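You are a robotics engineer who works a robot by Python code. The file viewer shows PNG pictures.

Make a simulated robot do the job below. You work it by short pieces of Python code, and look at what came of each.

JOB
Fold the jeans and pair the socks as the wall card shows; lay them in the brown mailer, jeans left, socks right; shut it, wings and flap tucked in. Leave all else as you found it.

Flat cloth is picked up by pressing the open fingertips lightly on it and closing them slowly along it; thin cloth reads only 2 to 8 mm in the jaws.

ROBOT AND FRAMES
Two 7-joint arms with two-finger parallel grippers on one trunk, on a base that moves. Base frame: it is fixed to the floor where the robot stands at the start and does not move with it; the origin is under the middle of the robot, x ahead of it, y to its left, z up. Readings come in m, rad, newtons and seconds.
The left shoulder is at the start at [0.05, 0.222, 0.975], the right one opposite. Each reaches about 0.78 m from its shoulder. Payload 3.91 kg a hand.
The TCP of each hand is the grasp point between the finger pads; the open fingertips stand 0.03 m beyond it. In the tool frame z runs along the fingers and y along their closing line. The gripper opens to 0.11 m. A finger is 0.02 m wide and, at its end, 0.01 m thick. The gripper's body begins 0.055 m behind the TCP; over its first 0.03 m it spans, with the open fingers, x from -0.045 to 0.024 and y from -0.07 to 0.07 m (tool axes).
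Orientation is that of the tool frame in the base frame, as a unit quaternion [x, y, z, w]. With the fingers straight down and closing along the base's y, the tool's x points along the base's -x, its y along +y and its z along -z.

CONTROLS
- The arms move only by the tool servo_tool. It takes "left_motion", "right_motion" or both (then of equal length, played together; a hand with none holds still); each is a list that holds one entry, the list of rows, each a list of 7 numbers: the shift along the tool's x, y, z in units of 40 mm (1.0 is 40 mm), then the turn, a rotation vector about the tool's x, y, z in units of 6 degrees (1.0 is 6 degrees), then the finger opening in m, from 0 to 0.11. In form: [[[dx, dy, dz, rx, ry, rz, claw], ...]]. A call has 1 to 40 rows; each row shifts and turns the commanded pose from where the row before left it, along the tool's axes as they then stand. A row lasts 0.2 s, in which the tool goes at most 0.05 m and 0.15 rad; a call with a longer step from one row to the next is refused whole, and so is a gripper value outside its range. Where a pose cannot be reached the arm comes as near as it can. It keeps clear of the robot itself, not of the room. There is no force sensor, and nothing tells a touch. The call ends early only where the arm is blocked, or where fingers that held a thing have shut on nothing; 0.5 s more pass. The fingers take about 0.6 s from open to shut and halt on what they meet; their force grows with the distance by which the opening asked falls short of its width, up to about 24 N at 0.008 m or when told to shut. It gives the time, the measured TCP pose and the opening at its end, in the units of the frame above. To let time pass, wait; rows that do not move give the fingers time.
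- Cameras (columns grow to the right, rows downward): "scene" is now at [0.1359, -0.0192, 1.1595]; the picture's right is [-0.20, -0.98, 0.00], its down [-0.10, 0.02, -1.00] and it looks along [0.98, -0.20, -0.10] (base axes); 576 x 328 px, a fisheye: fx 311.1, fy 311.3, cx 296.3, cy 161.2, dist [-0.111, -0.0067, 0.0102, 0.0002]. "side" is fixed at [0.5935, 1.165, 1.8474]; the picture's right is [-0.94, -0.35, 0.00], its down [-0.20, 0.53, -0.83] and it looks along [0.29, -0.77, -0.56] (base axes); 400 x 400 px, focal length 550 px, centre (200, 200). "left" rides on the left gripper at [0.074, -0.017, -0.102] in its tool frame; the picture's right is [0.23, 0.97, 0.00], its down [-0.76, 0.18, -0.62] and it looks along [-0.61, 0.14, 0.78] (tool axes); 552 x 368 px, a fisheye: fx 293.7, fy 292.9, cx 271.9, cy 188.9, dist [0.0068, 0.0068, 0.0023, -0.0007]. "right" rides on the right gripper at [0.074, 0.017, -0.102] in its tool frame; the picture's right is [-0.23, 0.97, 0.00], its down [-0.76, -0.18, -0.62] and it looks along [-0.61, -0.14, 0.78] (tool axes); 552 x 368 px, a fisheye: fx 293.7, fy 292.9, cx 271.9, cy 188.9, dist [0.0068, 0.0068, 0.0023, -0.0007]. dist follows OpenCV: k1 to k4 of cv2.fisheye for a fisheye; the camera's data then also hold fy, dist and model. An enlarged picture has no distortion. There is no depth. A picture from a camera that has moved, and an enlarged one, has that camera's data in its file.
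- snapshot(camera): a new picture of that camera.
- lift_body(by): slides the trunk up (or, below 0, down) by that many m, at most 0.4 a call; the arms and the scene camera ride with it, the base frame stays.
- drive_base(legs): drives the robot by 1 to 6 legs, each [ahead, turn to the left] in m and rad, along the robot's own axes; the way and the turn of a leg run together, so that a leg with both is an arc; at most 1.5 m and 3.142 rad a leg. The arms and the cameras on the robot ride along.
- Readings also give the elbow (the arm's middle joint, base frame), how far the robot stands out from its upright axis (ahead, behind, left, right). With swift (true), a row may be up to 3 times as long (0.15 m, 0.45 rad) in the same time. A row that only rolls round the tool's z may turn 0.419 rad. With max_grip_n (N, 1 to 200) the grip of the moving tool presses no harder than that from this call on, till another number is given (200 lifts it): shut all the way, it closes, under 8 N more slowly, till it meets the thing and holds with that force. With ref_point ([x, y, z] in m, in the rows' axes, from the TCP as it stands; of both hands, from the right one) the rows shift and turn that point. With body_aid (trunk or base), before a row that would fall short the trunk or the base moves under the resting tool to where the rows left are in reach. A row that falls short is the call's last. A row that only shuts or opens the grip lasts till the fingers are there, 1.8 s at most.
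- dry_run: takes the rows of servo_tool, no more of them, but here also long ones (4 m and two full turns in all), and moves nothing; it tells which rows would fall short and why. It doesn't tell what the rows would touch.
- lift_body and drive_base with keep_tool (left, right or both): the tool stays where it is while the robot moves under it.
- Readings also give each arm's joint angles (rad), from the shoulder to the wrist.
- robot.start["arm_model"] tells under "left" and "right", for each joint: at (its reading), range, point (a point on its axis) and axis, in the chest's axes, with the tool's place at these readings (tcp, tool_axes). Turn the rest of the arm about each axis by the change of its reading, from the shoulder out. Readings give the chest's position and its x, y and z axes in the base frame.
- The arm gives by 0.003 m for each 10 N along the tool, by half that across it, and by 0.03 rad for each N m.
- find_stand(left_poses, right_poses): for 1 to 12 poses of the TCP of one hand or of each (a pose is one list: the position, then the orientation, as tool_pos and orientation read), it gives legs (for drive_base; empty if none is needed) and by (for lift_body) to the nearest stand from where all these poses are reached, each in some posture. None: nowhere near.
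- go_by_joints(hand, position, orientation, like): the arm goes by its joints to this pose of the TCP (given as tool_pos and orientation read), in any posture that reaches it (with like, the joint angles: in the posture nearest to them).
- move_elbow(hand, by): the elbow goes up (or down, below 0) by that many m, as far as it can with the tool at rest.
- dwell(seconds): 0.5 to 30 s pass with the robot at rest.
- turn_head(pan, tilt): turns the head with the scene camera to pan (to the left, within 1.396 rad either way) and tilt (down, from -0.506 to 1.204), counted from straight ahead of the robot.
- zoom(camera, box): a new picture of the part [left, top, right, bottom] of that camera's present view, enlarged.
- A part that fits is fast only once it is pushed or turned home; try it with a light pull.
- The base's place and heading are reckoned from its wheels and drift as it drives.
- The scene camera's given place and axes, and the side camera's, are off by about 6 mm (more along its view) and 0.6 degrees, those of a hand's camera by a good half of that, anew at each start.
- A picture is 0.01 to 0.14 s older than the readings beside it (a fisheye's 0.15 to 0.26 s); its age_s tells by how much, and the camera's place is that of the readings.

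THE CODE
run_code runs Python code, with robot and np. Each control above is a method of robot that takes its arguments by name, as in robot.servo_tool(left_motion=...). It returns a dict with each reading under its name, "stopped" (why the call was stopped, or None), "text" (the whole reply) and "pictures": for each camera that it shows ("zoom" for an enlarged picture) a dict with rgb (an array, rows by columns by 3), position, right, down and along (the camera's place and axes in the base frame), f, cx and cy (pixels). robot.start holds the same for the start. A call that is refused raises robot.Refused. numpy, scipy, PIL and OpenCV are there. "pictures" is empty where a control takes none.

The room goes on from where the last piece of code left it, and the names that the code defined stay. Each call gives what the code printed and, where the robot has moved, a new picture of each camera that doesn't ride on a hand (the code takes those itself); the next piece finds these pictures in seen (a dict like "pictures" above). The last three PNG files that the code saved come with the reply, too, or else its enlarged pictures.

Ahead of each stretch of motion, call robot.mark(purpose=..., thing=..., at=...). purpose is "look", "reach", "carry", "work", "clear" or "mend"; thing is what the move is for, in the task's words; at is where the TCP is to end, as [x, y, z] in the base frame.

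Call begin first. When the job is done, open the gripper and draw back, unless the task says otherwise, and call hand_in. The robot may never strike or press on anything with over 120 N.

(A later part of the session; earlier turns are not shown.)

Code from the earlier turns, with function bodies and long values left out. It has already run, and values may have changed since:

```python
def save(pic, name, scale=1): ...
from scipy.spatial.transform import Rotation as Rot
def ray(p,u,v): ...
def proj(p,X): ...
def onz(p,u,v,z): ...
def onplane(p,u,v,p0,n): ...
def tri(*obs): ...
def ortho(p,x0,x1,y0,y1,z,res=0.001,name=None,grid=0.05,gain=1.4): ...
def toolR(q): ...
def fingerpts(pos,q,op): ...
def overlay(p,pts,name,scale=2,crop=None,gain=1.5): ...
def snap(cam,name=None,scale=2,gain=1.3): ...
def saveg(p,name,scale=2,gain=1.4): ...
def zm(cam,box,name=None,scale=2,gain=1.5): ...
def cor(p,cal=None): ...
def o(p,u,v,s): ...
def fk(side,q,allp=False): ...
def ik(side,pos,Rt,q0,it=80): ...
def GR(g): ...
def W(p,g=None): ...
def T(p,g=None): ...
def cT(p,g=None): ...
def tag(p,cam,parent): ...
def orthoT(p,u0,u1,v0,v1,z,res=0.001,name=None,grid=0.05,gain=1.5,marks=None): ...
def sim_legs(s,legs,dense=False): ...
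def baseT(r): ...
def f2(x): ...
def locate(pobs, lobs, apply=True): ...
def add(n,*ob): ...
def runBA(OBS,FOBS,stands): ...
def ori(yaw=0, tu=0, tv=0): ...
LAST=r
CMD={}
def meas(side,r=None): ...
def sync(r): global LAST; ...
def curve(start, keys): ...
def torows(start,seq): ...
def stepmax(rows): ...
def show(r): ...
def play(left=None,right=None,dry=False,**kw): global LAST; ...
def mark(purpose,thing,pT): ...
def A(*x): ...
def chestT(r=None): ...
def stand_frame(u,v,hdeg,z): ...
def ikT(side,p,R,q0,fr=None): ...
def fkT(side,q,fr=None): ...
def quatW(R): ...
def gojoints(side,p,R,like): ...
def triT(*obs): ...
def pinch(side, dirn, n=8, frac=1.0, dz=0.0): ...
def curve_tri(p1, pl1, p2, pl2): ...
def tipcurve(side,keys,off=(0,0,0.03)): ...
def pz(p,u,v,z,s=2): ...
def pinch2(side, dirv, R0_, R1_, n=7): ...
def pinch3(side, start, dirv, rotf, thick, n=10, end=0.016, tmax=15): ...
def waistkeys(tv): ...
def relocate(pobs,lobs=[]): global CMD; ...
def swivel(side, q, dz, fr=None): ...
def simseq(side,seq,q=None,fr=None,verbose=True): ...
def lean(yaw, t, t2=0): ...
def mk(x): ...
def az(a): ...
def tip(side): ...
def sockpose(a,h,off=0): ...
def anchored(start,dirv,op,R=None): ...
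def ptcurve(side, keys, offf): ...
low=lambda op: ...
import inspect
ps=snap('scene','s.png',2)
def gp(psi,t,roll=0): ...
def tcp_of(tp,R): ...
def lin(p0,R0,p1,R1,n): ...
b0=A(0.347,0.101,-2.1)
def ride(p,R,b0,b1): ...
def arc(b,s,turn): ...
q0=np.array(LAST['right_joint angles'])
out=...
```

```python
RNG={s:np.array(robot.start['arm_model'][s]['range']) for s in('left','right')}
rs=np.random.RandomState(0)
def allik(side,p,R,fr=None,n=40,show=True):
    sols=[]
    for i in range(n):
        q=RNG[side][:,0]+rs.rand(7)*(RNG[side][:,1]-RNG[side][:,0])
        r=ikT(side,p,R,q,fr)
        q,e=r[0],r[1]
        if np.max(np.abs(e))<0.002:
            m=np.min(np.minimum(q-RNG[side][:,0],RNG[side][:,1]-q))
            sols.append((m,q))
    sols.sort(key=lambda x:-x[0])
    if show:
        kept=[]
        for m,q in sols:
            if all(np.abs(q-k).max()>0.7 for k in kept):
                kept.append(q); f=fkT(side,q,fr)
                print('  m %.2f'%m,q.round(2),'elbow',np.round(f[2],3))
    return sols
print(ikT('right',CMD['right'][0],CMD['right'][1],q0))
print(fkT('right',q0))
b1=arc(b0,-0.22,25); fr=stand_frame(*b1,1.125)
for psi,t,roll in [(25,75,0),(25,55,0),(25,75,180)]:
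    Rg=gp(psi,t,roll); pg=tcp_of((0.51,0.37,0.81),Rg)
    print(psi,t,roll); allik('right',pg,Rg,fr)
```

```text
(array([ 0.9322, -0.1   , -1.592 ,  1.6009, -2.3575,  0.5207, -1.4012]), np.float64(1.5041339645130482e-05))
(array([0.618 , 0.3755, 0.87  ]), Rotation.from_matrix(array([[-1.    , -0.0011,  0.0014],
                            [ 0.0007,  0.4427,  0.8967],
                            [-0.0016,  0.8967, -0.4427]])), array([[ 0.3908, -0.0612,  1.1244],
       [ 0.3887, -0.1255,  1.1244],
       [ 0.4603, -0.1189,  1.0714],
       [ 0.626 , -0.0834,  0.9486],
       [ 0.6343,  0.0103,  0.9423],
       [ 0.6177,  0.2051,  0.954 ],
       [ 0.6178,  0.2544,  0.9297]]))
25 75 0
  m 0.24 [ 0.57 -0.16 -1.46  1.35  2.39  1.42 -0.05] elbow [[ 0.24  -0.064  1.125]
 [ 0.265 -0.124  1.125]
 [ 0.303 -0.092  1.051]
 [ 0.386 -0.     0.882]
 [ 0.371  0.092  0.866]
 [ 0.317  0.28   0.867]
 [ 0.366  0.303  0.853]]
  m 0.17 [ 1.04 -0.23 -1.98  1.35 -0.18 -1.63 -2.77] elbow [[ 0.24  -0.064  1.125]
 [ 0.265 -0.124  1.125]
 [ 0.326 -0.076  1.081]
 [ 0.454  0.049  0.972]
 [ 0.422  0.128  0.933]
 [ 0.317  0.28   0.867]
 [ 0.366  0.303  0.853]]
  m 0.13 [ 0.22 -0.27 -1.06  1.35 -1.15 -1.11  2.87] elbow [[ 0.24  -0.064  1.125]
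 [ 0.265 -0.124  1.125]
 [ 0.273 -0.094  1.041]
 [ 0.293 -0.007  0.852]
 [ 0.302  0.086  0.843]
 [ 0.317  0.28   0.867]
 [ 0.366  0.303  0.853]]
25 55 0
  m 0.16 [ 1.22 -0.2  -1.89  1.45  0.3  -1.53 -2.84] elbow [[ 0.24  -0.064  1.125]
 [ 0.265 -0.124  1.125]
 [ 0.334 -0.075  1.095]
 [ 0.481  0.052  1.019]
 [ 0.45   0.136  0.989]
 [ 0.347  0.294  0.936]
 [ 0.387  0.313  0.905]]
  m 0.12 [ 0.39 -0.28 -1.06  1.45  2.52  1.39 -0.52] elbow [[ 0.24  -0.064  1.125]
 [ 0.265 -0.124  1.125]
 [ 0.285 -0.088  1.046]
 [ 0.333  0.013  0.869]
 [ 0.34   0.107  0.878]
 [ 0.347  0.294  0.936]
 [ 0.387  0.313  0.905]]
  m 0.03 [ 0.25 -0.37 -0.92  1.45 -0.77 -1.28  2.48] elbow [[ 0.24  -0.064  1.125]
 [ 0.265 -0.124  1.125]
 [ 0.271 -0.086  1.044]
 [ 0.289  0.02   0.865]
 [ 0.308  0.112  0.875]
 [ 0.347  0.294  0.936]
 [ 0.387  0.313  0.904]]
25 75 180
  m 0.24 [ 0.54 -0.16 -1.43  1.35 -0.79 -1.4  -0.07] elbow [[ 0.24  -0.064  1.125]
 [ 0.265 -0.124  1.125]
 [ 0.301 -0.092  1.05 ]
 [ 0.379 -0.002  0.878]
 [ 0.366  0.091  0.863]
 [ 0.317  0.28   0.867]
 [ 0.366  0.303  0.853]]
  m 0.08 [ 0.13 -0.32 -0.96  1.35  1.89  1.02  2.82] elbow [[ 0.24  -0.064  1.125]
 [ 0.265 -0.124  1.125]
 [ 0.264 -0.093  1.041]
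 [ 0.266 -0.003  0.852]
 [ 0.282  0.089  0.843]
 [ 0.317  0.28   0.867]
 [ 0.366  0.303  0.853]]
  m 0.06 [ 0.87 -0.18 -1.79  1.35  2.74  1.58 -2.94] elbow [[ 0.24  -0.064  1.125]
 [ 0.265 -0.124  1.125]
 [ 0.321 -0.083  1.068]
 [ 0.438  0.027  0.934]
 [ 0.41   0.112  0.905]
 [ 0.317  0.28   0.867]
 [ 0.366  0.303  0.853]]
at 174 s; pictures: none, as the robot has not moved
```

```python
def allik(side,p,R,fr=None,n=60,show=True):
    sols=[]
    for i in range(n):
        q=RNG[side][:,0]+rs.rand(7)*(RNG[side][:,1]-RNG[side][:,0])
        q,e=ikT(side,p,R,q,fr)
        if e<0.002:
            m=np.min(np.minimum(q-RNG[side][:,0],RNG[side][:,1]-q))
            sols.append((m,q))
    sols.sort(key=lambda x:-x[0])
    if show:
        kept=[]
        for m,q in sols:
            if all(np.abs(q-k).max()>0.8 for k in kept):
                kept.append(q); f=fkT(side,q,fr)
                print('  m %.2f'%m,q.round(2),'elbow',np.round(f[2][3],3))
    return sols
print(RNG['left'], LAST['left_joint angles'])
for b1 in [b0,arc(b0,-0.2,20)]:
  fr=stand_frame(*b1,1.125)
  for psi,t,roll in [(0,70,0),(0,70,180)]:
    Rg=gp(psi,t,roll); pg=tcp_of((0.51,0.49,0.81),Rg)
    print(b1.round(2),psi,t,roll); allik('left',pg,Rg,fr)
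fr=stand_frame(0.36,-0.04,-10,1.125)
for tp,t in [((0.97,-0.08,1.1),60),((0.85,-0.08,0.83),35)]:
  for roll in (0,180):
    Rg=gp(0,t,roll); pg=tcp_of(tp,Rg); print('place',tp,t,roll); allik('left',pg,Rg,fr)
```

```text
[[-1.1519  2.9671]
 [-0.4014  2.5656]
 [-2.5656  2.5656]
 [ 0.0349  2.5133]
 [-2.8623  2.8623]
 [-2.0071  2.0071]
 [-3.002   3.002 ]] [1.887, 1.721, -2.171, 1.894, -1.316, 1.246, -2.236]
[ 0.35  0.1  -2.1 ] 0 70 0
  m 0.35 [-0.36  1.62 -1.64  2.16 -1.58 -1.65  1.04] elbow [0.412 0.619 1.119]
  m 0.35 [-0.27  1.62 -1.72  2.16  1.56  1.64 -2.11] elbow [0.411 0.619 1.12 ]
  m 0.32 [ 2.07  1.52  2.2   2.16  1.58  1.69 -2.11] elbow [0.422 0.619 1.115]
  m 0.11 [ 0.5   1.64 -2.46  2.16 -1.61 -1.59  1.04] elbow [0.398 0.619 1.125]
  m 0.05 [ 2.92  1.53  1.38  2.16  1.56  1.64 -2.11] elbow [0.411 0.619 1.12 ]
  m 0.04 [-1.12 -0.26  0.9   2.16 -1.05  0.86 -0.1 ] elbow [0.147 0.269 0.985]
  m 0.03 [ 0.58  1.65 -2.53  2.16  1.53  1.58 -2.1 ] elbow [0.396 0.619 1.126]
  m 0.03 [ 2.94  1.53  1.36  2.16 -1.58 -1.64  1.04] elbow [0.411 0.619 1.12 ]
[ 0.35  0.1  -2.1 ] 0 70 180
  m 0.35 [-0.54  1.62 -1.45  2.16  1.56  1.66  1.03] elbow [0.415 0.619 1.118]
  m 0.35 [2.55 1.53 1.74 2.16 1.57 1.66 1.03] elbow [0.415 0.619 1.118]
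  m 0.31 [ 0.28  1.63 -2.25  2.16  1.54  1.61  1.04] elbow [0.403 0.619 1.123]
  m 0.29 [ 2.68  1.53  1.61  2.16 -1.58 -1.65 -2.11] elbow [0.414 0.619 1.119]
  m 0.06 [ 0.55  1.65 -2.5   2.16 -1.61 -1.59 -2.1 ] elbow [0.397 0.619 1.126]
  m 0.05 [-1.1  -0.27  0.91  2.16  2.08 -0.87 -0.1 ] elbow [0.148 0.267 0.983]
  m 0.04 [-1.11  1.63 -0.91  2.16 -1.56 -1.69 -2.11] elbow [0.423 0.619 1.115]
  m 0.04 [ 1.72  1.49  2.53  2.16 -1.55 -1.72 -2.11] elbow [0.43  0.618 1.111]
  m 0.03 [1.71 1.49 2.54 2.16 1.6  1.72 1.04] elbow [0.43  0.618 1.111]
[ 0.15  0.07 17.9 ] 0 70 0
  m 0.52 [ 0.15  1.29 -0.88  1.99 -0.87 -0.4   0.42] elbow [0.069 0.576 1.029]
  m 0.52 [ 1.07  1.33 -1.94  1.99  2.16  0.6  -2.42] elbow [0.113 0.594 1.076]
  m 0.52 [-0.27  1.02 -0.27  1.99 -0.17 -0.23 -0.51] elbow [0.029 0.531 0.965]
  m 0.52 [-0.24  0.15  0.35  1.99  0.99 -0.81 -2.37] elbow [0.066 0.333 0.835]
  m 0.52 [ 1.16  1.32 -2.04  1.99 -0.99 -0.62  0.74] elbow [0.118 0.595 1.08 ]
  m 0.10 [-0.24  1.07 -0.35  1.99  2.76  0.24  2.88] elbow [0.034 0.542 0.977]
  m 0.03 [-0.32  0.89 -0.15  1.99 -2.83  0.24  2.05] elbow [0.02  0.507 0.939]
  m 0.03 [ 1.57 -0.18  2.53  1.99 -0.3  -1.76  2.06] elbow [0.423 0.35  1.107]
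  m 0.03 [ 1.57 -0.18  2.54  1.99  2.83  1.76 -1.08] elbow [0.423 0.351 1.108]
[ 0.15  0.07 17.9 ] 0 70 180
  m 0.52 [ 1.02  1.33 -1.87  1.99 -0.98 -0.59 -2.43] elbow [0.11  0.594 1.074]
  m 0.52 [-0.31  0.42  0.18  1.99 -2.16  0.57 -2.12] elbow [0.03  0.399 0.862]
  m 0.52 [-0.31  0.94 -0.19  1.99  0.14 -0.22  2.25] elbow [0.023 0.516 0.948]
  m 0.52 [ 0.84  1.34 -1.68  1.99  2.17  0.55  0.67] elbow [0.102 0.592 1.066]
  m 0.52 [-0.34  0.64  0.04  1.99  0.85 -0.39  1.32] elbow [0.017 0.451 0.893]
  m 0.49 [-0.04  1.22 -0.64  1.99  2.37  0.34  0.26] elbow [0.055 0.567 1.012]
  m 0.21 [ 0.05  1.26 -0.76  1.99 -0.83 -0.38 -2.79] elbow [0.062 0.572 1.022]
  m 0.13 [-0.   -0.27  0.69  1.99  0.87 -1.21  0.43] elbow [0.164 0.242 0.835]
  m 0.10 [-0.32  0.87 -0.13  1.99 -2.76  0.24 -1.17] elbow [0.019 0.503 0.936]
  m 0.10 [ 1.47 -0.3   2.41  1.99 -0.17 -1.8  -0.92] elbow [0.424 0.316 1.081]
  m 0.09 [ 1.53  1.23 -2.48  1.99  2.14  0.74  0.87] elbow [0.149 0.597 1.104]
  m 0.03 [ 1.57 -0.18  2.54  1.99  2.83  1.76  2.06] elbow [0.423 0.351 1.108]
place (0.97, -0.08, 1.1) 60 0
  m 0.60 [ 2.12  0.29 -1.97  1.66  1.   -1.29  0.12] elbow [0.708 0.194 1.269]
  m 0.27 [ 1.42  0.27 -1.1   1.66  0.38 -1.74 -0.41] elbow [0.744 0.18  1.09 ]
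  m 0.12 [ 0.94 -0.28 -0.38  1.66 -0.44 -1.71 -1.17] elbow [0.669 0.041 0.972]
  m 0.12 [ 0.96 -0.24 -0.41  1.66  2.74  1.73  2.01] elbow [0.676 0.05  0.974]
  m 0.08 [ 1.62  0.34 -1.35  1.66 -2.55  1.64  2.92] elbow [0.744 0.199 1.144]
  m 0.07 [ 2.26  0.21 -2.16  1.66 -2.03  1.14 -2.94] elbow [0.686 0.176 1.305]
place (0.97, -0.08, 1.1) 60 180
  m 0.60 [ 1.97  0.34 -1.79  1.66 -2.26  1.41  0.03] elbow [0.724 0.202 1.233]
  m 0.22 [ 1.27  0.17 -0.9   1.66  0.19 -1.79  2.55] elbow [0.736 0.155 1.048]
  m 0.12 [ 0.96 -0.24 -0.41  1.66  2.74  1.73 -1.13] elbow [0.676 0.05  0.974]
  m 0.03 [ 2.2   0.25 -2.08  1.66  1.06 -1.2  -2.97] elbow [0.696 0.185 1.29 ]
place (0.85, -0.08, 0.83) 35 0
  m 0.50 [ 1.67  0.25 -2.07  1.83  0.91 -1.27  0.41] elbow [0.745 0.175 1.144]
  m 0.28 [ 0.91  0.31 -1.22  1.83  0.36 -1.73 -0.19] elbow [0.689 0.201 0.952]
  m 0.26 [ 1.65  0.26 -2.04  1.83 -2.24  1.29 -2.74] elbow [0.746 0.178 1.138]
  m 0.06 [ 0.89  0.3  -1.2   1.83 -2.8   1.74  2.93] elbow [0.686 0.199 0.948]
  m 0.06 [ 0.25 -0.34 -0.42  1.83  2.6   1.64  2.  ] elbow [0.513 0.049 0.86 ]
  m 0.03 [ 0.24 -0.37 -0.4   1.83 -0.56 -1.62 -1.17] elbow [0.509 0.043 0.862]
place (0.85, -0.08, 0.83) 35 180
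  m 0.43 [ 1.36  0.35 -1.72  1.83 -2.43  1.5   0.19] elbow [0.737 0.204 1.062]
  m 0.30 [ 1.84  0.14 -2.26  1.83  1.02 -1.1  -2.6 ] elbow [0.738 0.145 1.191]
  m 0.23 [ 0.34 -0.17 -0.55  1.83 -0.37 -1.73  2.18] elbow [0.55  0.091 0.856]
  m 0.15 [ 0.29 -0.25 -0.49  1.83  2.69  1.69 -1.05] elbow [0.531 0.071 0.857]
  m 0.03 [ 2.06 -0.11 -2.54  1.83 -1.98  0.8   0.73] elbow [0.704 0.081 1.249]
at 174 s; pictures: none, as the robot has not moved
```

```python
R0=CMD['right'][1]; t0=tip('right')
seqR=tipcurve('right',[(2,t0+A(0,-0.018,-0.004),R0,0.08),(4,t0+A(0,-0.07,0.002),ori(0,0,62),0.08),(9,A(0.622,0.13,0.895),ori(0,0,42),0.08),(14,A(0.62,-0.04,0.92),ori(0,0,15),0.08)])
seqL=tipcurve('left',[(3,tip('left'),CMD['left'][1],0.0),(5,A(0.665,0.487,0.846),ori(45,0,-16),0.0),(9,A(0.665,0.487,0.846),ori(45,0,0),0.09),(14,A(0.665,0.487,0.821),ori(45,0,0),0.09)])
simseq('right',seqR); simseq('left',seqL)
print(np.array([s[0] for s in seqL]).round(3)[:, 2])
play(seqL,seqR,dry=True)
```

```text
right max err 0.0333 elbow vmin -0.407 elbow z 0.88..1.13 end elbow [ 0.486 -0.407  1.124] 
   qmin [ 0.63 -0.1  -2.54  0.99 -2.83 -1.15 -1.49] qmax [ 1.73  1.25 -1.59  2.14 -2.36  0.52 -0.99]
left max err 0.0001 elbow vmin 0.489 elbow z 1.11..1.14 end elbow [0.648 0.489 1.114] 
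   qmin [ 1.58  0.69 -2.34  1.52 -1.46  1.24 -2.23] qmax [ 1.89  1.72 -2.16  1.89 -1.31  1.98 -1.53]
[0.853 0.853 0.853 0.863 0.864 0.862 0.861 0.86  0.859 0.857 0.85  0.843
 0.837 0.834]
{'left_motion': (np.float64(0.0199), np.float64(0.621)), 'right_motion': (np.float64(0.0467), np.float64(0.541))}
right hand would fall short: row 13, 14 (row 13: joint 3, 5 at its end (1 is at the shoulder); short by 0.017 m and 0.052 rad; another posture of the arm reaches the last pose; with body_aid the robot looks for a place from which the rows are in reach)
at 174 s; pictures: scene, side
```

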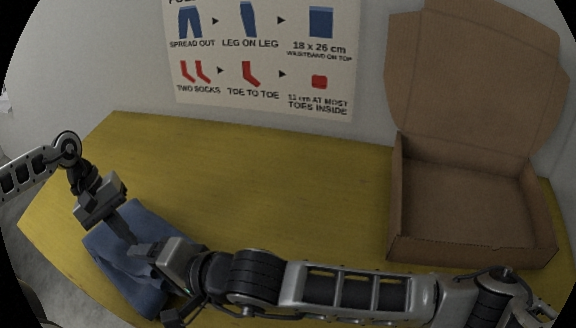

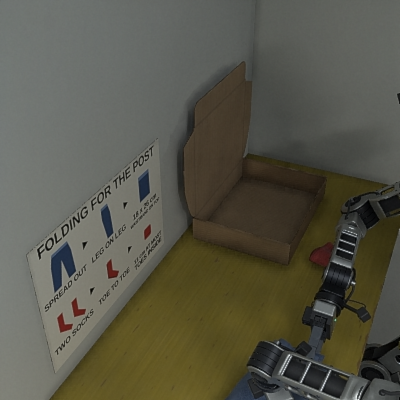

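```python
import types
used={}
def names(c):
    s=set(c.co_names)
    for k in c.co_consts:
        if isinstance(k,types.CodeType): s|=names(k)
    return s
for n,f_ in list(globals().items()):
    if isinstance(f_,types.FunctionType):
        for g in names(f_.__code__):
            if g in globals() and not isinstance(globals()[g],(types.FunctionType,types.ModuleType)): used.setdefault(g,[]).append(n)
for k,v in used.items(): print(k,v[:6])
```

```text
robot ['zm', 'snap', 'play', 'mark', 'gojoints']
Rot ['toolR', 'cor', 'fk', 'ik', 'GR', 'ori']
G ['tag', 'W', 'T', 'baseT', 'f', 'locate']
CAL ['cor', 'runBA']
x ['runBA', 'locate']
G0 ['runBA', 'cT']
AM ['fk', 'ik', 'swivel']
b0 ['f2', 'mk']
OBS ['add']
R0 ['ori']
LAST ['meas', 'sync', 'play', 'chestT', 'relocate', 'simseq']
CMD ['sync', 'show', 'play', 'pinch', 'tipcurve', 'pinch2']
PchipInterpolator ['curve']
CubicHermiteSpline ['curve']
tgtB ['mk']
tipL0 ['sockpose']
m2 ['sockpose']
tipR0 ['sockpose']
nrm ['sockpose']
ang ['sockpose']
m1 ['sockpose']
RR0 ['sockpose']
RL0 ['sockpose']
RNG ['allik']
rs ['allik']
at 174 s; pictures: none, as the robot has not moved
```

```python
R0=Rot.from_matrix(np.diag([-1.,1.,-1.]))
print((ori(0,0,64).inv()*CMD['right'][1]).magnitude(), (ori(45,0,-22).inv()*CMD['left'][1]).magnitude())
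Rc=CMD['right'][1]; tc=tip('right')
seqR=tipcurve('right',[(2,tc+A(0,-0.018,-0.004),Rc,0.08),(4,tc+A(0,-0.07,0.002),ori(0,0,60),0.08),(9,A(0.622,0.13,0.885),ori(0,0,35),0.08),(14,A(0.62,-0.04,0.90),ori(0,0,12),0.08)])
seqL=tipcurve('left',[(3,tip('left'),CMD['left'][1],0.0),(5,A(0.665,0.487,0.846),ori(45,0,-16),0.0),(9,A(0.665,0.487,0.846),ori(45,0,0),0.09),(14,A(0.665,0.487,0.821),ori(45,0,0),0.09)])
simseq('right',seqR); simseq('left',seqL)
print(np.array([s[0] for s in seqL]).round(3)[:, 2])
play(seqL,seqR,dry=True)
```

```text
0.0 0.0
right max err 0.0001 elbow vmin -0.369 elbow z 0.95..1.12 end elbow [ 0.562 -0.369  1.12 ] 
   qmin [ 0.93 -0.08 -1.59  1.62 -2.37  0.52 -1.71] qmax [ 1.55  0.99 -1.58  2.46 -1.58  1.35 -1.36]
left max err 0.0001 elbow vmin 0.616 elbow z 1.10..1.11 end elbow [0.418 0.616 1.114] 
   qmin [ 1.84  1.62 -2.17  1.89 -1.74  1.24 -2.23] qmax [ 1.91  1.73 -2.09  2.14 -1.31  1.41 -1.8 ]
[0.853 0.853 0.853 0.864 0.875 0.875 0.876 0.876 0.876 0.873 0.867 0.86
 0.854 0.851]
{'left_motion': (np.float64(0.0113), np.float64(0.092)), 'right_motion': (np.float64(0.0426), np.float64(0.106))}
every row is in reach
at 174 s; pictures: scene, side
```

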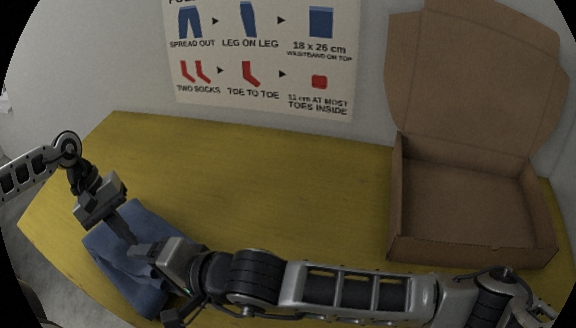

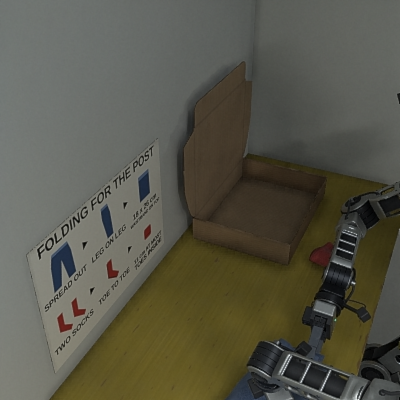

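```python
seqR=tipcurve('right',[(2,tc+A(0,-0.018,-0.004),Rc,0.08),(4,tc+A(0,-0.07,0.002),ori(0,0,60),0.08),(10,A(0.65,0.13,0.885),ori(-35,0,32),0.09),(17,A(0.68,-0.035,0.885),ori(-85,0,0),0.105)])
seqL=tipcurve('left',[(3,tip('left'),CMD['left'][1],0.0),(5,A(0.665,0.487,0.846),ori(45,0,-16),0.0),(10,A(0.665,0.487,0.846),ori(45,0,0),0.09),(17,A(0.665,0.487,0.821),ori(45,0,0),0.09)])
simseq('right',seqR); simseq('left',seqL)
print(np.array([s[0]+s[1].apply([0,0,0.03]) for s in seqR]).round(3))
play(seqL,seqR,dry=True)
```

```text
right max err 0.0001 elbow vmin -0.316 elbow z 0.95..1.08 end elbow [ 0.615 -0.316  1.083] 
   qmin [ 0.93 -0.08 -1.59  1.62 -2.37  0.52 -1.4 ] qmax [ 1.38  0.72 -1.4   2.25 -1.68  1.65 -0.25]
left max err 0.0001 elbow vmin 0.616 elbow z 1.10..1.11 end elbow [0.418 0.616 1.114] 
   qmin [ 1.84  1.62 -2.17  1.89 -1.74  1.24 -2.23] qmax [ 1.91  1.73 -2.08  2.14 -1.31  1.41 -1.8 ]
[[ 0.618  0.397  0.856]
 [ 0.618  0.385  0.854]
 [ 0.618  0.362  0.856]
 [ 0.618  0.333  0.86 ]
 [ 0.62   0.301  0.864]
 [ 0.624  0.267  0.869]
 [ 0.63   0.231  0.875]
 [ 0.637  0.195  0.88 ]
 [ 0.644  0.16   0.884]
 [ 0.65   0.13   0.885]
 [ 0.655  0.1    0.885]
 [ 0.661  0.069  0.885]
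 [ 0.666  0.038  0.885]
 [ 0.672  0.009  0.885]
 [ 0.676 -0.014  0.885]
 [ 0.679 -0.029  0.885]
 [ 0.68  -0.035  0.885]]
{'left_motion': (np.float64(0.0113), np.float64(0.074)), 'right_motion': (np.float64(0.0359), np.float64(0.195))}
every row is in reach
at 174 s; pictures: scene, side
```

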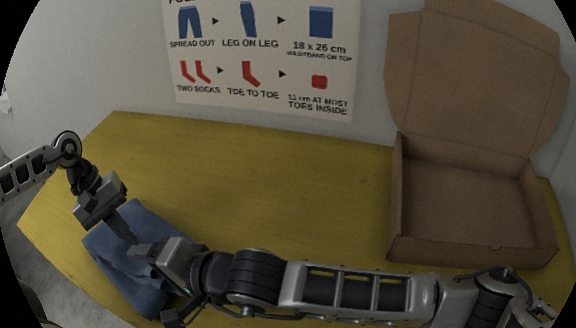

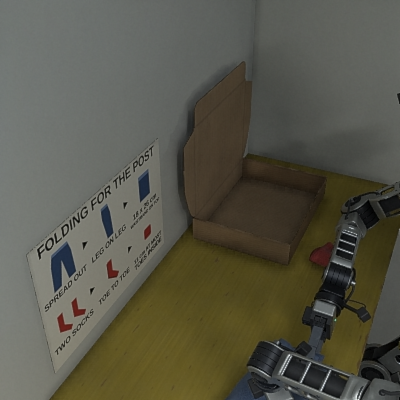

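```python
seqR=tipcurve('right',[(2,tc+A(0,-0.018,-0.004),Rc,0.08),(4,tc+A(0,-0.07,0.002),ori(-2,0,60),0.08),(12,A(0.65,0.12,0.882),ori(-42,0,29),0.09),(21,A(0.68,-0.035,0.885),ori(-82,0,0),0.105)])
seqL=tipcurve('left',[(4,tip('left'),CMD['left'][1],0.0),(7,A(0.665,0.487,0.846),ori(45,0,-16),0.0),(13,A(0.665,0.487,0.846),ori(45,0,0),0.09),(21,A(0.665,0.487,0.821),ori(45,0,0),0.09)])
mx=max((seqR[i][1].inv()*seqR[i+1][1]).magnitude() for i in range(20)); print(mx)
if mx<0.15:
    mark('mend','jeans',(0.665,0.487,0.851))
    r=play(seqL,seqR)
    ps=snap('scene','s.png',2); pr=snap('right','r.png',2)
    orthoT(ps,0.45,0.85,0.25,0.7,0.82,0.0005,'o.png')
```

```text
0.13205254499360042
t 178.4 stopped: None chest z 1.1242
left pos [0.6649 0.4874 0.8511] err mm [-0.1  0.4  0.1] rot err [-0.1 -0.2  0. ] open 0.0903 q [1.801, 1.623, -2.1, 2.117, -1.74, 1.323, -1.805] elbow [0.417 0.617 1.115]
right pos [ 0.6798 -0.0349  0.9147] err mm [-0.2  0.1 -0.3] rot err [ 0.1  0.1 -0. ] open 0.1032 q [1.377, 0.724, -1.435, 2.183, -1.682, 1.658, -0.298] elbow [ 0.615 -0.315  1.081]
at 179 s; pictures: scene, side, s.png, r.png, o.png
```

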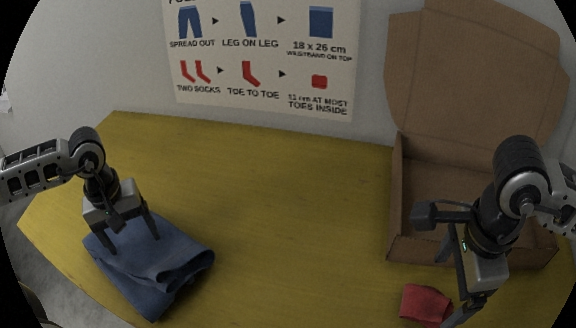

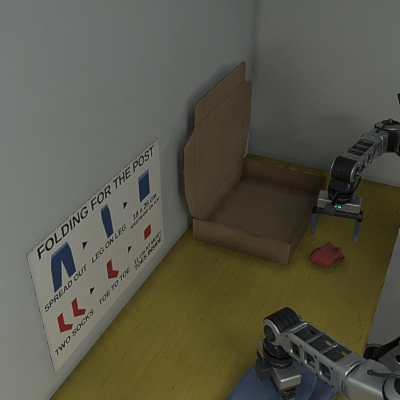

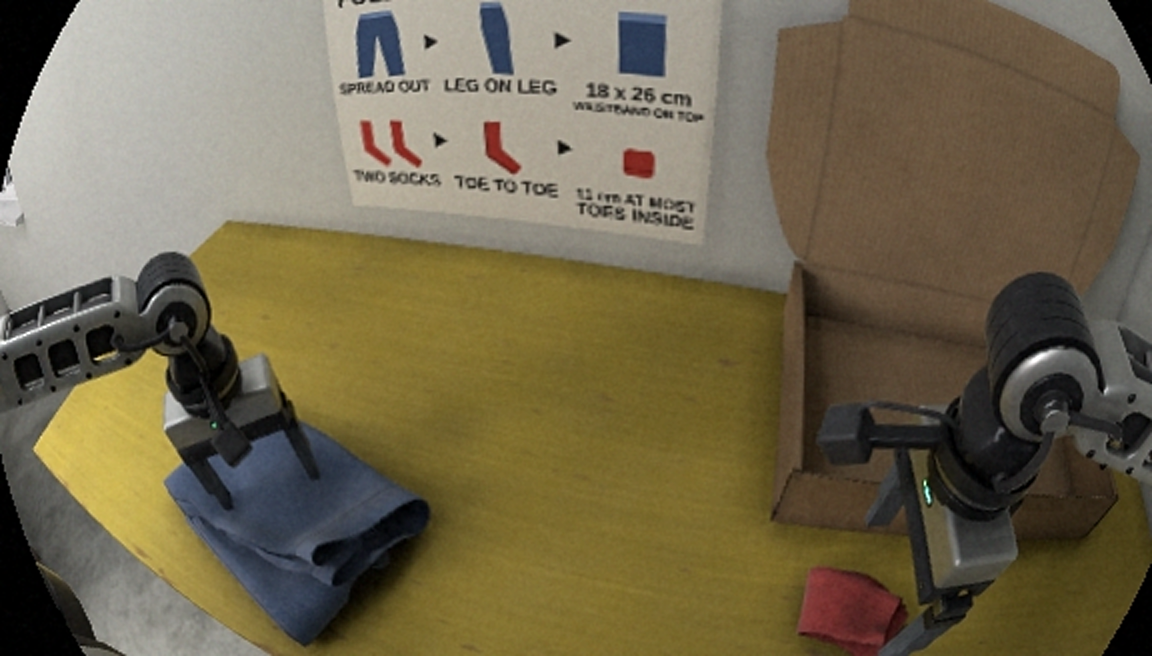

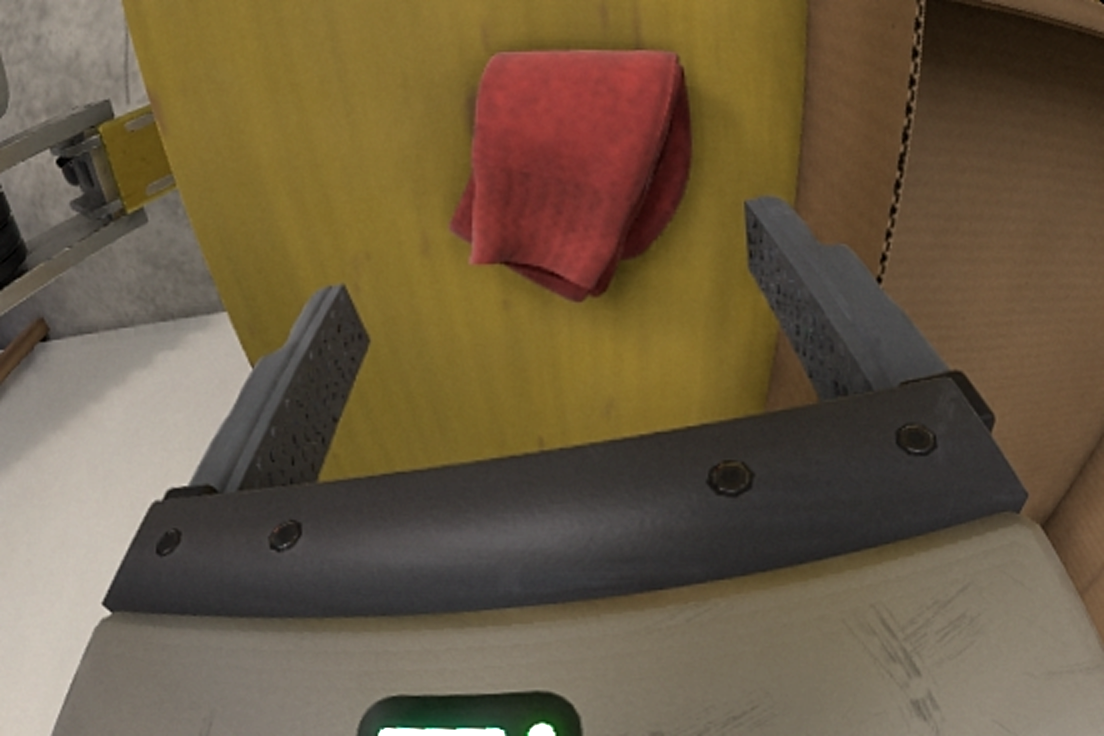

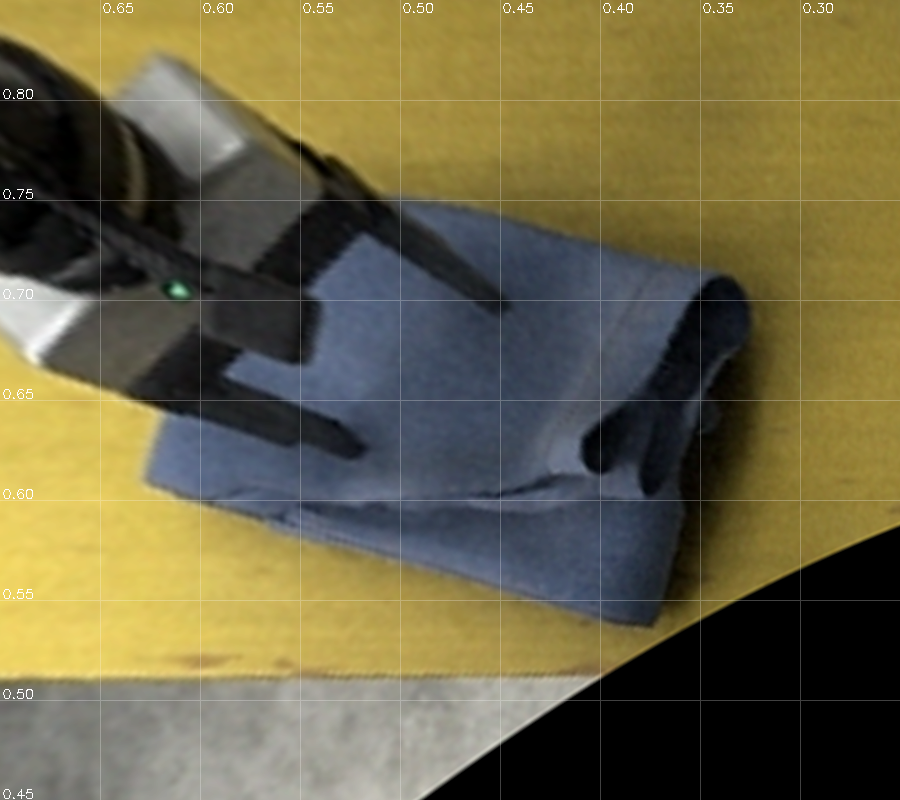

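```python
mark('work','jeans',(0.588,0.47,0.843))
seqL=tipcurve('left',[(2,A(0.665,0.487,0.814),ori(45,0,0),0.09)])
r=play(seqL,None)
```

```text
t 179.3 stopped: None chest z 1.1242
left pos [0.6649 0.4873 0.8462] err mm [-0.1  0.3  2.2] rot err [0.2 0.1 0. ] open 0.0899 q [1.789, 1.614, -2.107, 2.112, -1.749, 1.307, -1.799] elbow [0.419 0.616 1.115]
right pos [ 0.6796 -0.0347  0.9148] err mm [-0.4  0.3 -0.2] rot err [0.2 0.  0.1] open 0.1032 q [1.377, 0.723, -1.435, 2.183, -1.684, 1.658, -0.3] elbow [ 0.615 -0.315  1.081]
at 179 s; pictures: scene, side
```

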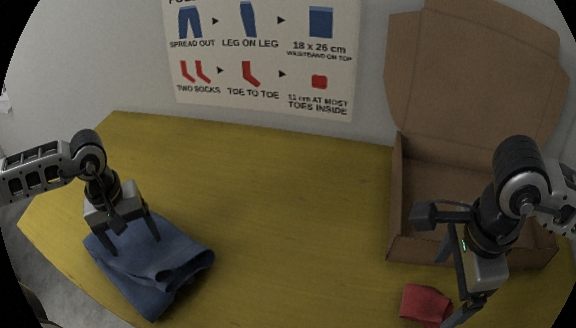

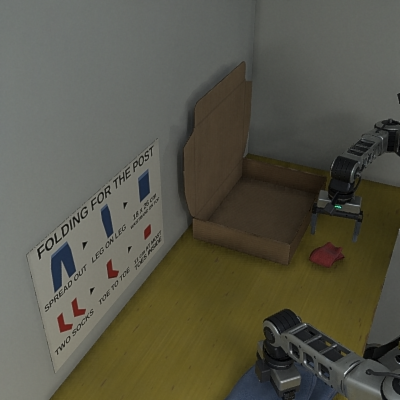

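```python
seqL=tipcurve('left',[(11,A(0.645,0.483,0.8138),ori(0,0,0),0.09)])
print([round((seqL[i][1].inv()*seqL[i+1][1]).magnitude(),3) for i in range(10)])
r=play(seqL,None)
ps=snap('scene','s.png',2); pl=snap('left','l.png',2)
orthoT(ps,0.45,0.85,0.25,0.7,0.82,0.0005,'o.png')
```

```text
[0.05, 0.075, 0.093, 0.103, 0.107, 0.103, 0.093, 0.075, 0.05, 0.018]
t 182.7 stopped: None chest z 1.1242
left pos [0.6455 0.4831 0.846 ] err mm [0.5 0.1 2.2] rot err [ 0.5 -0.3  0.5] open 0.0899 q [1.716, 1.674, -2.044, 2.189, -1.789, 1.312, -2.552] elbow [0.402 0.617 1.113]
right pos [ 0.6796 -0.0348  0.9148] err mm [-0.4  0.2 -0.2] rot err [0.2 0.  0.1] open 0.1032 q [1.377, 0.723, -1.435, 2.183, -1.684, 1.658, -0.3] elbow [ 0.615 -0.315  1.081]
at 183 s; pictures: scene, side, s.png, l.png, o.png
```

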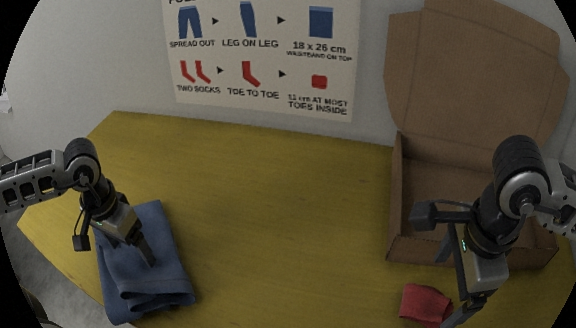

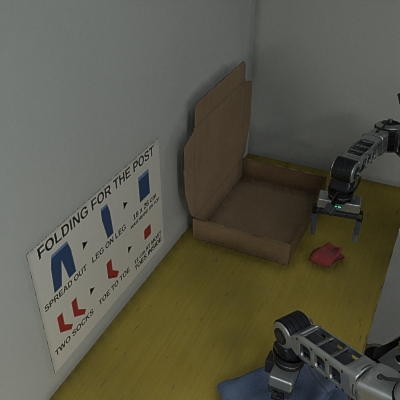

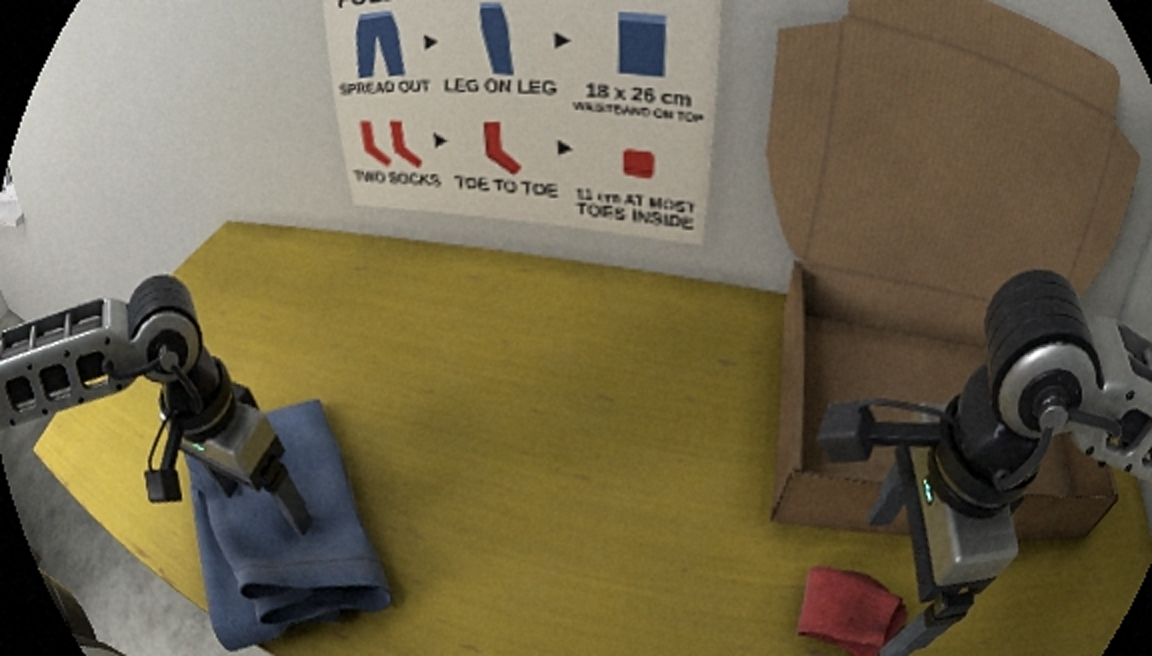

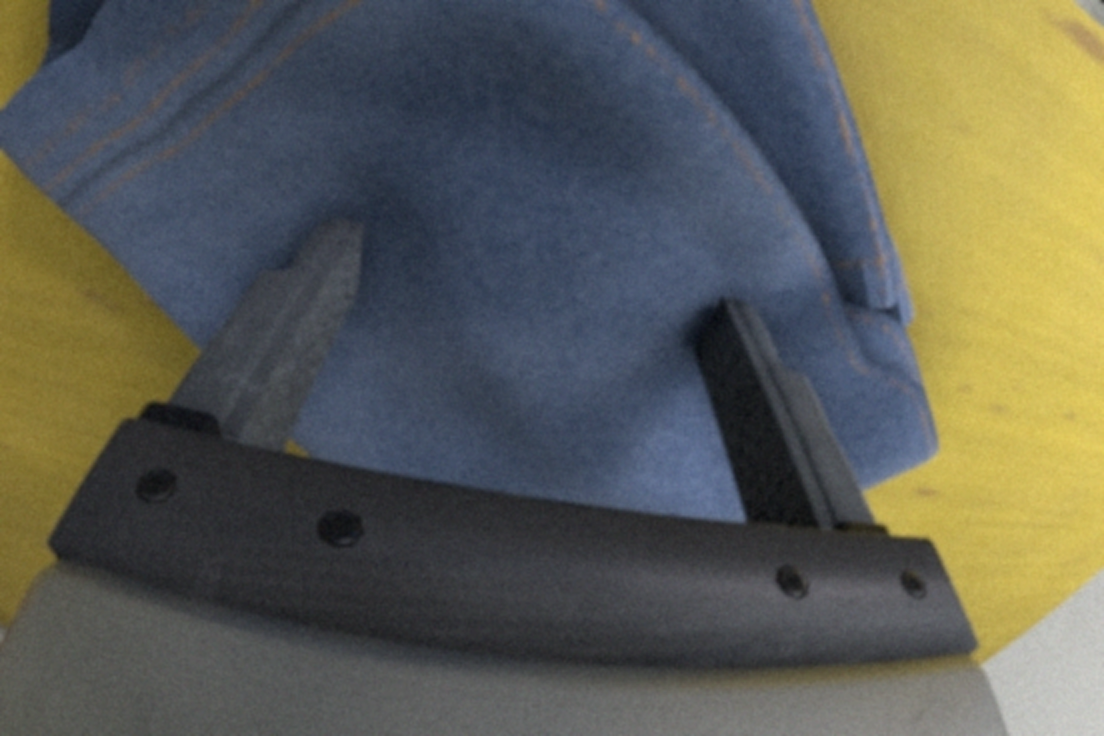

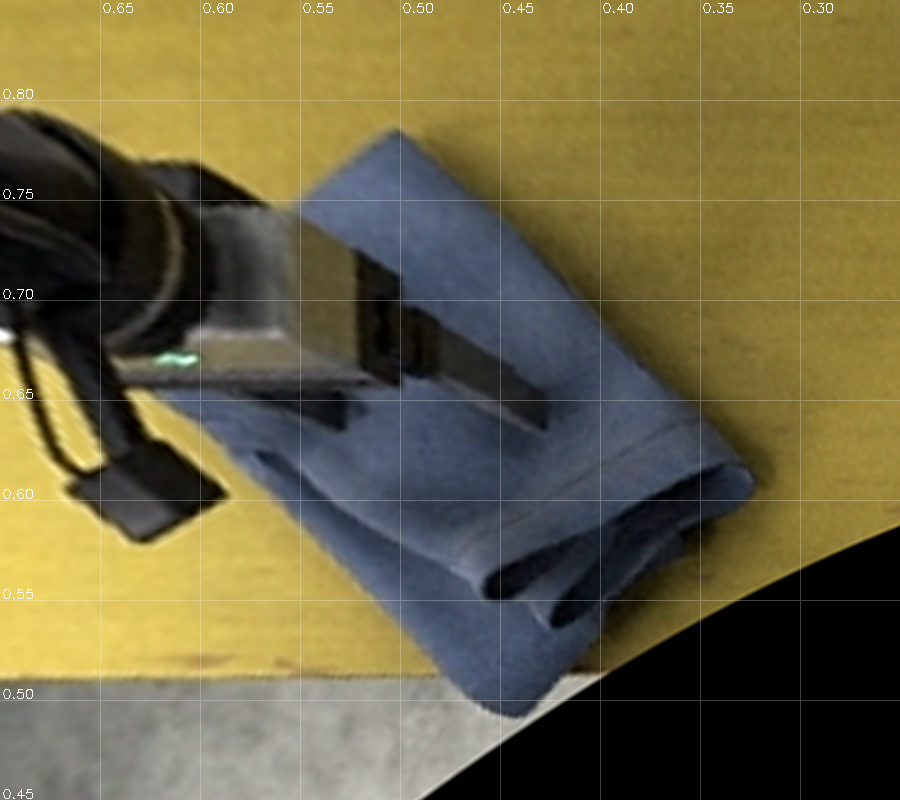

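```python
seqL=tipcurve('left',[(9,A(0.583,0.455,0.8132),ori(-28,0,0),0.09)])
simseq('left',seqL)
play(seqL,None,dry=True)
```

```text
left max err 0.0002 elbow vmin 0.612 elbow z 1.11..1.11 end elbow [0.353 0.612 1.11 ] 
   qmin [ 1.65  1.68 -2.06  2.19 -1.9   1.31 -2.96] qmax [ 1.71  1.83 -2.05  2.42 -1.78  1.32 -2.58]
{'left_motion': (np.float64(0.0113), np.float64(0.081))}
every row is in reach
at 186 s; pictures: scene, side
```

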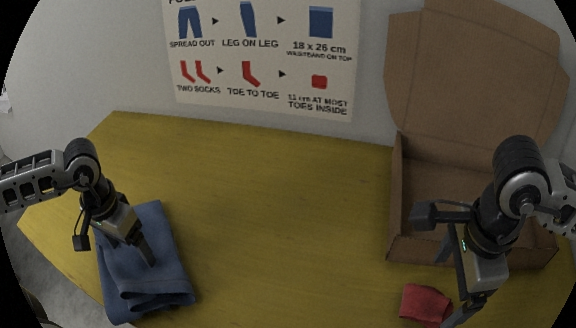

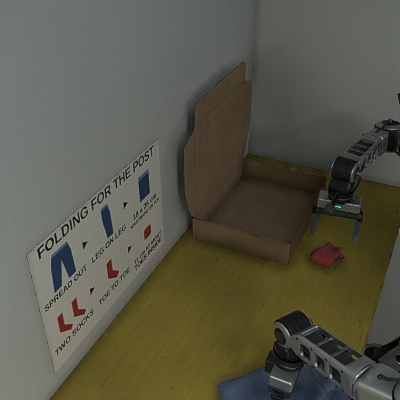

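```python
pr=snap('right','r.png',2)
orthoT(pr,0.60,0.78,-0.13,0.05,0.81,0.0002,'o.png',grid=0.02)
z1=zm('right',[200,5,370,175],'z1.png',2)
```

```text
at 188 s; pictures: r.png, o.png, z1.png
```

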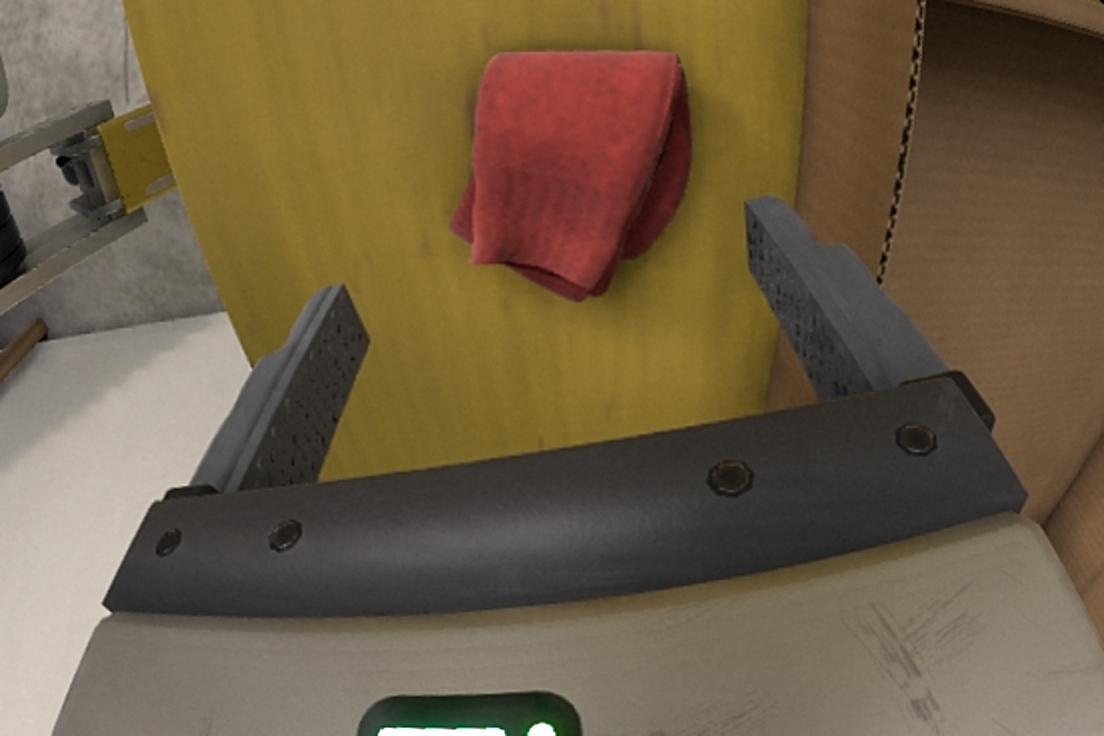

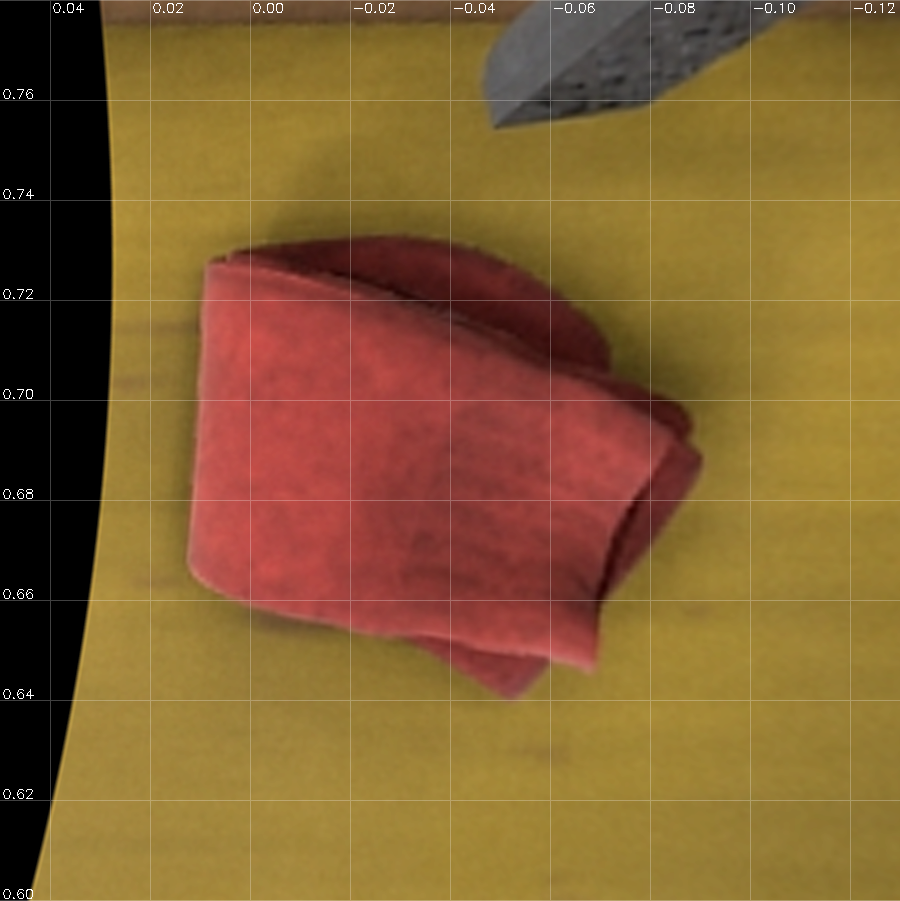

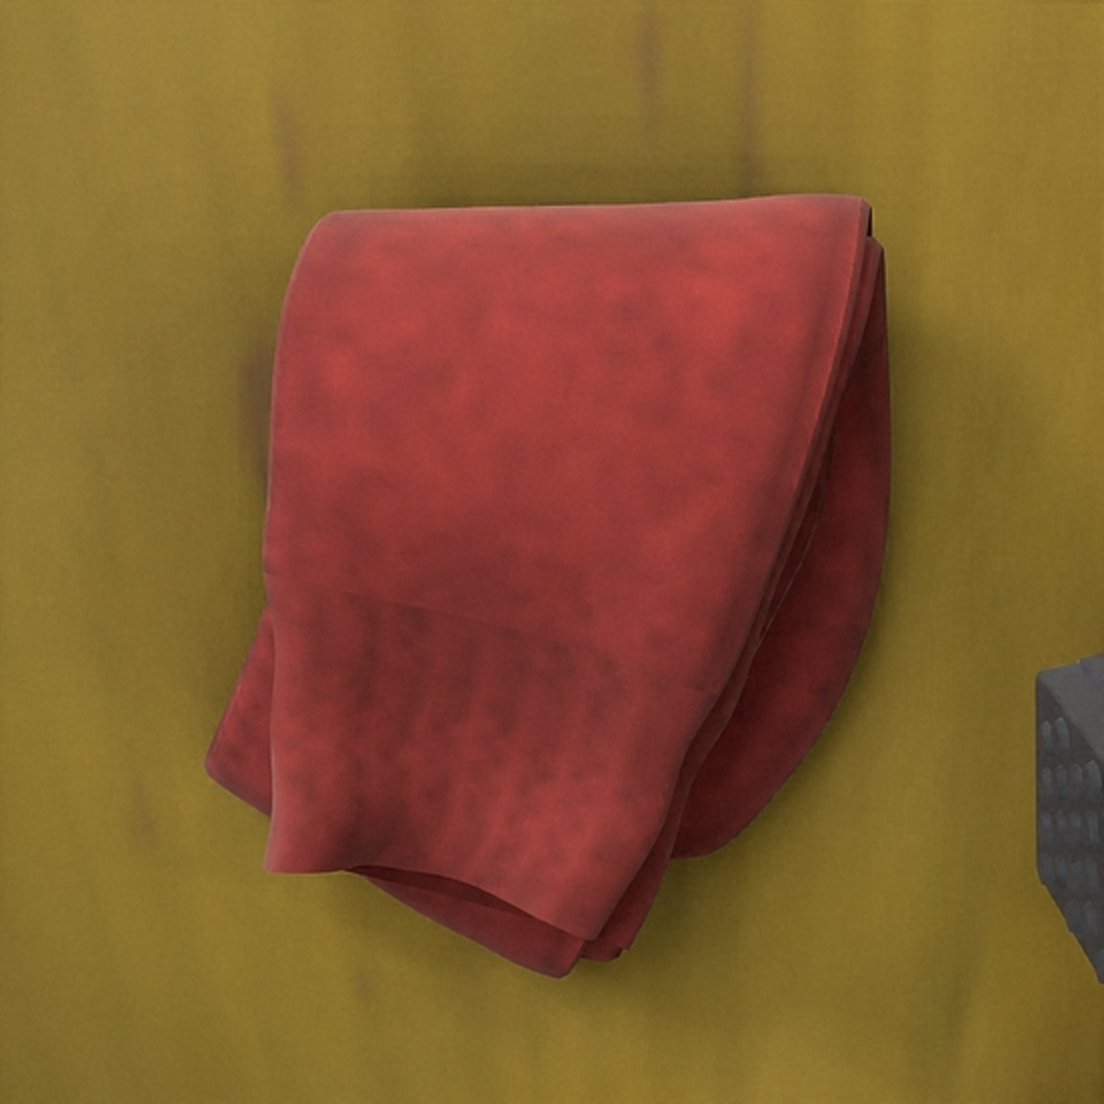

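```python
cS=A(0.689,-0.033,0.8012); Rs=ori(-103,0,0)
seqR=tipcurve('right',[(6,cS,Rs,0.108),(7,cS,Rs,0.10),(14,cS,Rs,0.046)])
seqL=tipcurve('left',[(10,A(0.583,0.455,0.8132),ori(-28,0,0),0.09),(14,A(0.583,0.455,0.8132),ori(-28,0,0),0.09)])
print(np.array([np.r_[s[0]+s[1].apply([0,0,0.03]),s[2]] for s in seqR]).round(4))
mark('work','jeans',(0.583,0.455,0.843))
r=play(seqL,seqR)
pr=snap('right','r.png',2); pl=snap('left','l.png',2); ps=snap('scene','s.png',2)
```

```text
[[ 0.6807 -0.0349  0.8788  0.1055]
 [ 0.6823 -0.0345  0.8633  0.106 ]
 [ 0.6845 -0.034   0.8431  0.1065]
 [ 0.6867 -0.0335  0.8229  0.107 ]
 [ 0.6883 -0.0331  0.8074  0.1075]
 [ 0.689  -0.033   0.8012  0.108 ]
 [ 0.689  -0.033   0.8012  0.1   ]
 [ 0.689  -0.033   0.8012  0.0923]
 [ 0.689  -0.033   0.8012  0.0846]
 [ 0.689  -0.033   0.8012  0.0769]
 [ 0.689  -0.033   0.8012  0.0691]
 [ 0.689  -0.033   0.8012  0.0614]
 [ 0.689  -0.033   0.8012  0.0537]
 [ 0.689  -0.033   0.8012  0.046 ]]
t 191.9 stopped: None chest z 1.124
left pos [0.5847 0.4564 0.8456] err mm [1.7 1.4 2.4] rot err [ 0.2 -0.6  0.2] open 0.0903 q [1.705, 1.852, -2.091, 2.428, -1.908, 1.34, -2.965] elbow [0.349 0.612 1.105]
right pos [ 0.6885 -0.033   0.8305] err mm [-0.5  0.  -0.7] rot err [-0.3  0.  -0.2] open 0.0444 q [1.203, 0.696, -1.534, 2.08, -1.915, 1.539, 0.012] elbow [ 0.608 -0.309  1.038]
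at 193 s; pictures: scene, side, r.png, l.png, s.png
```

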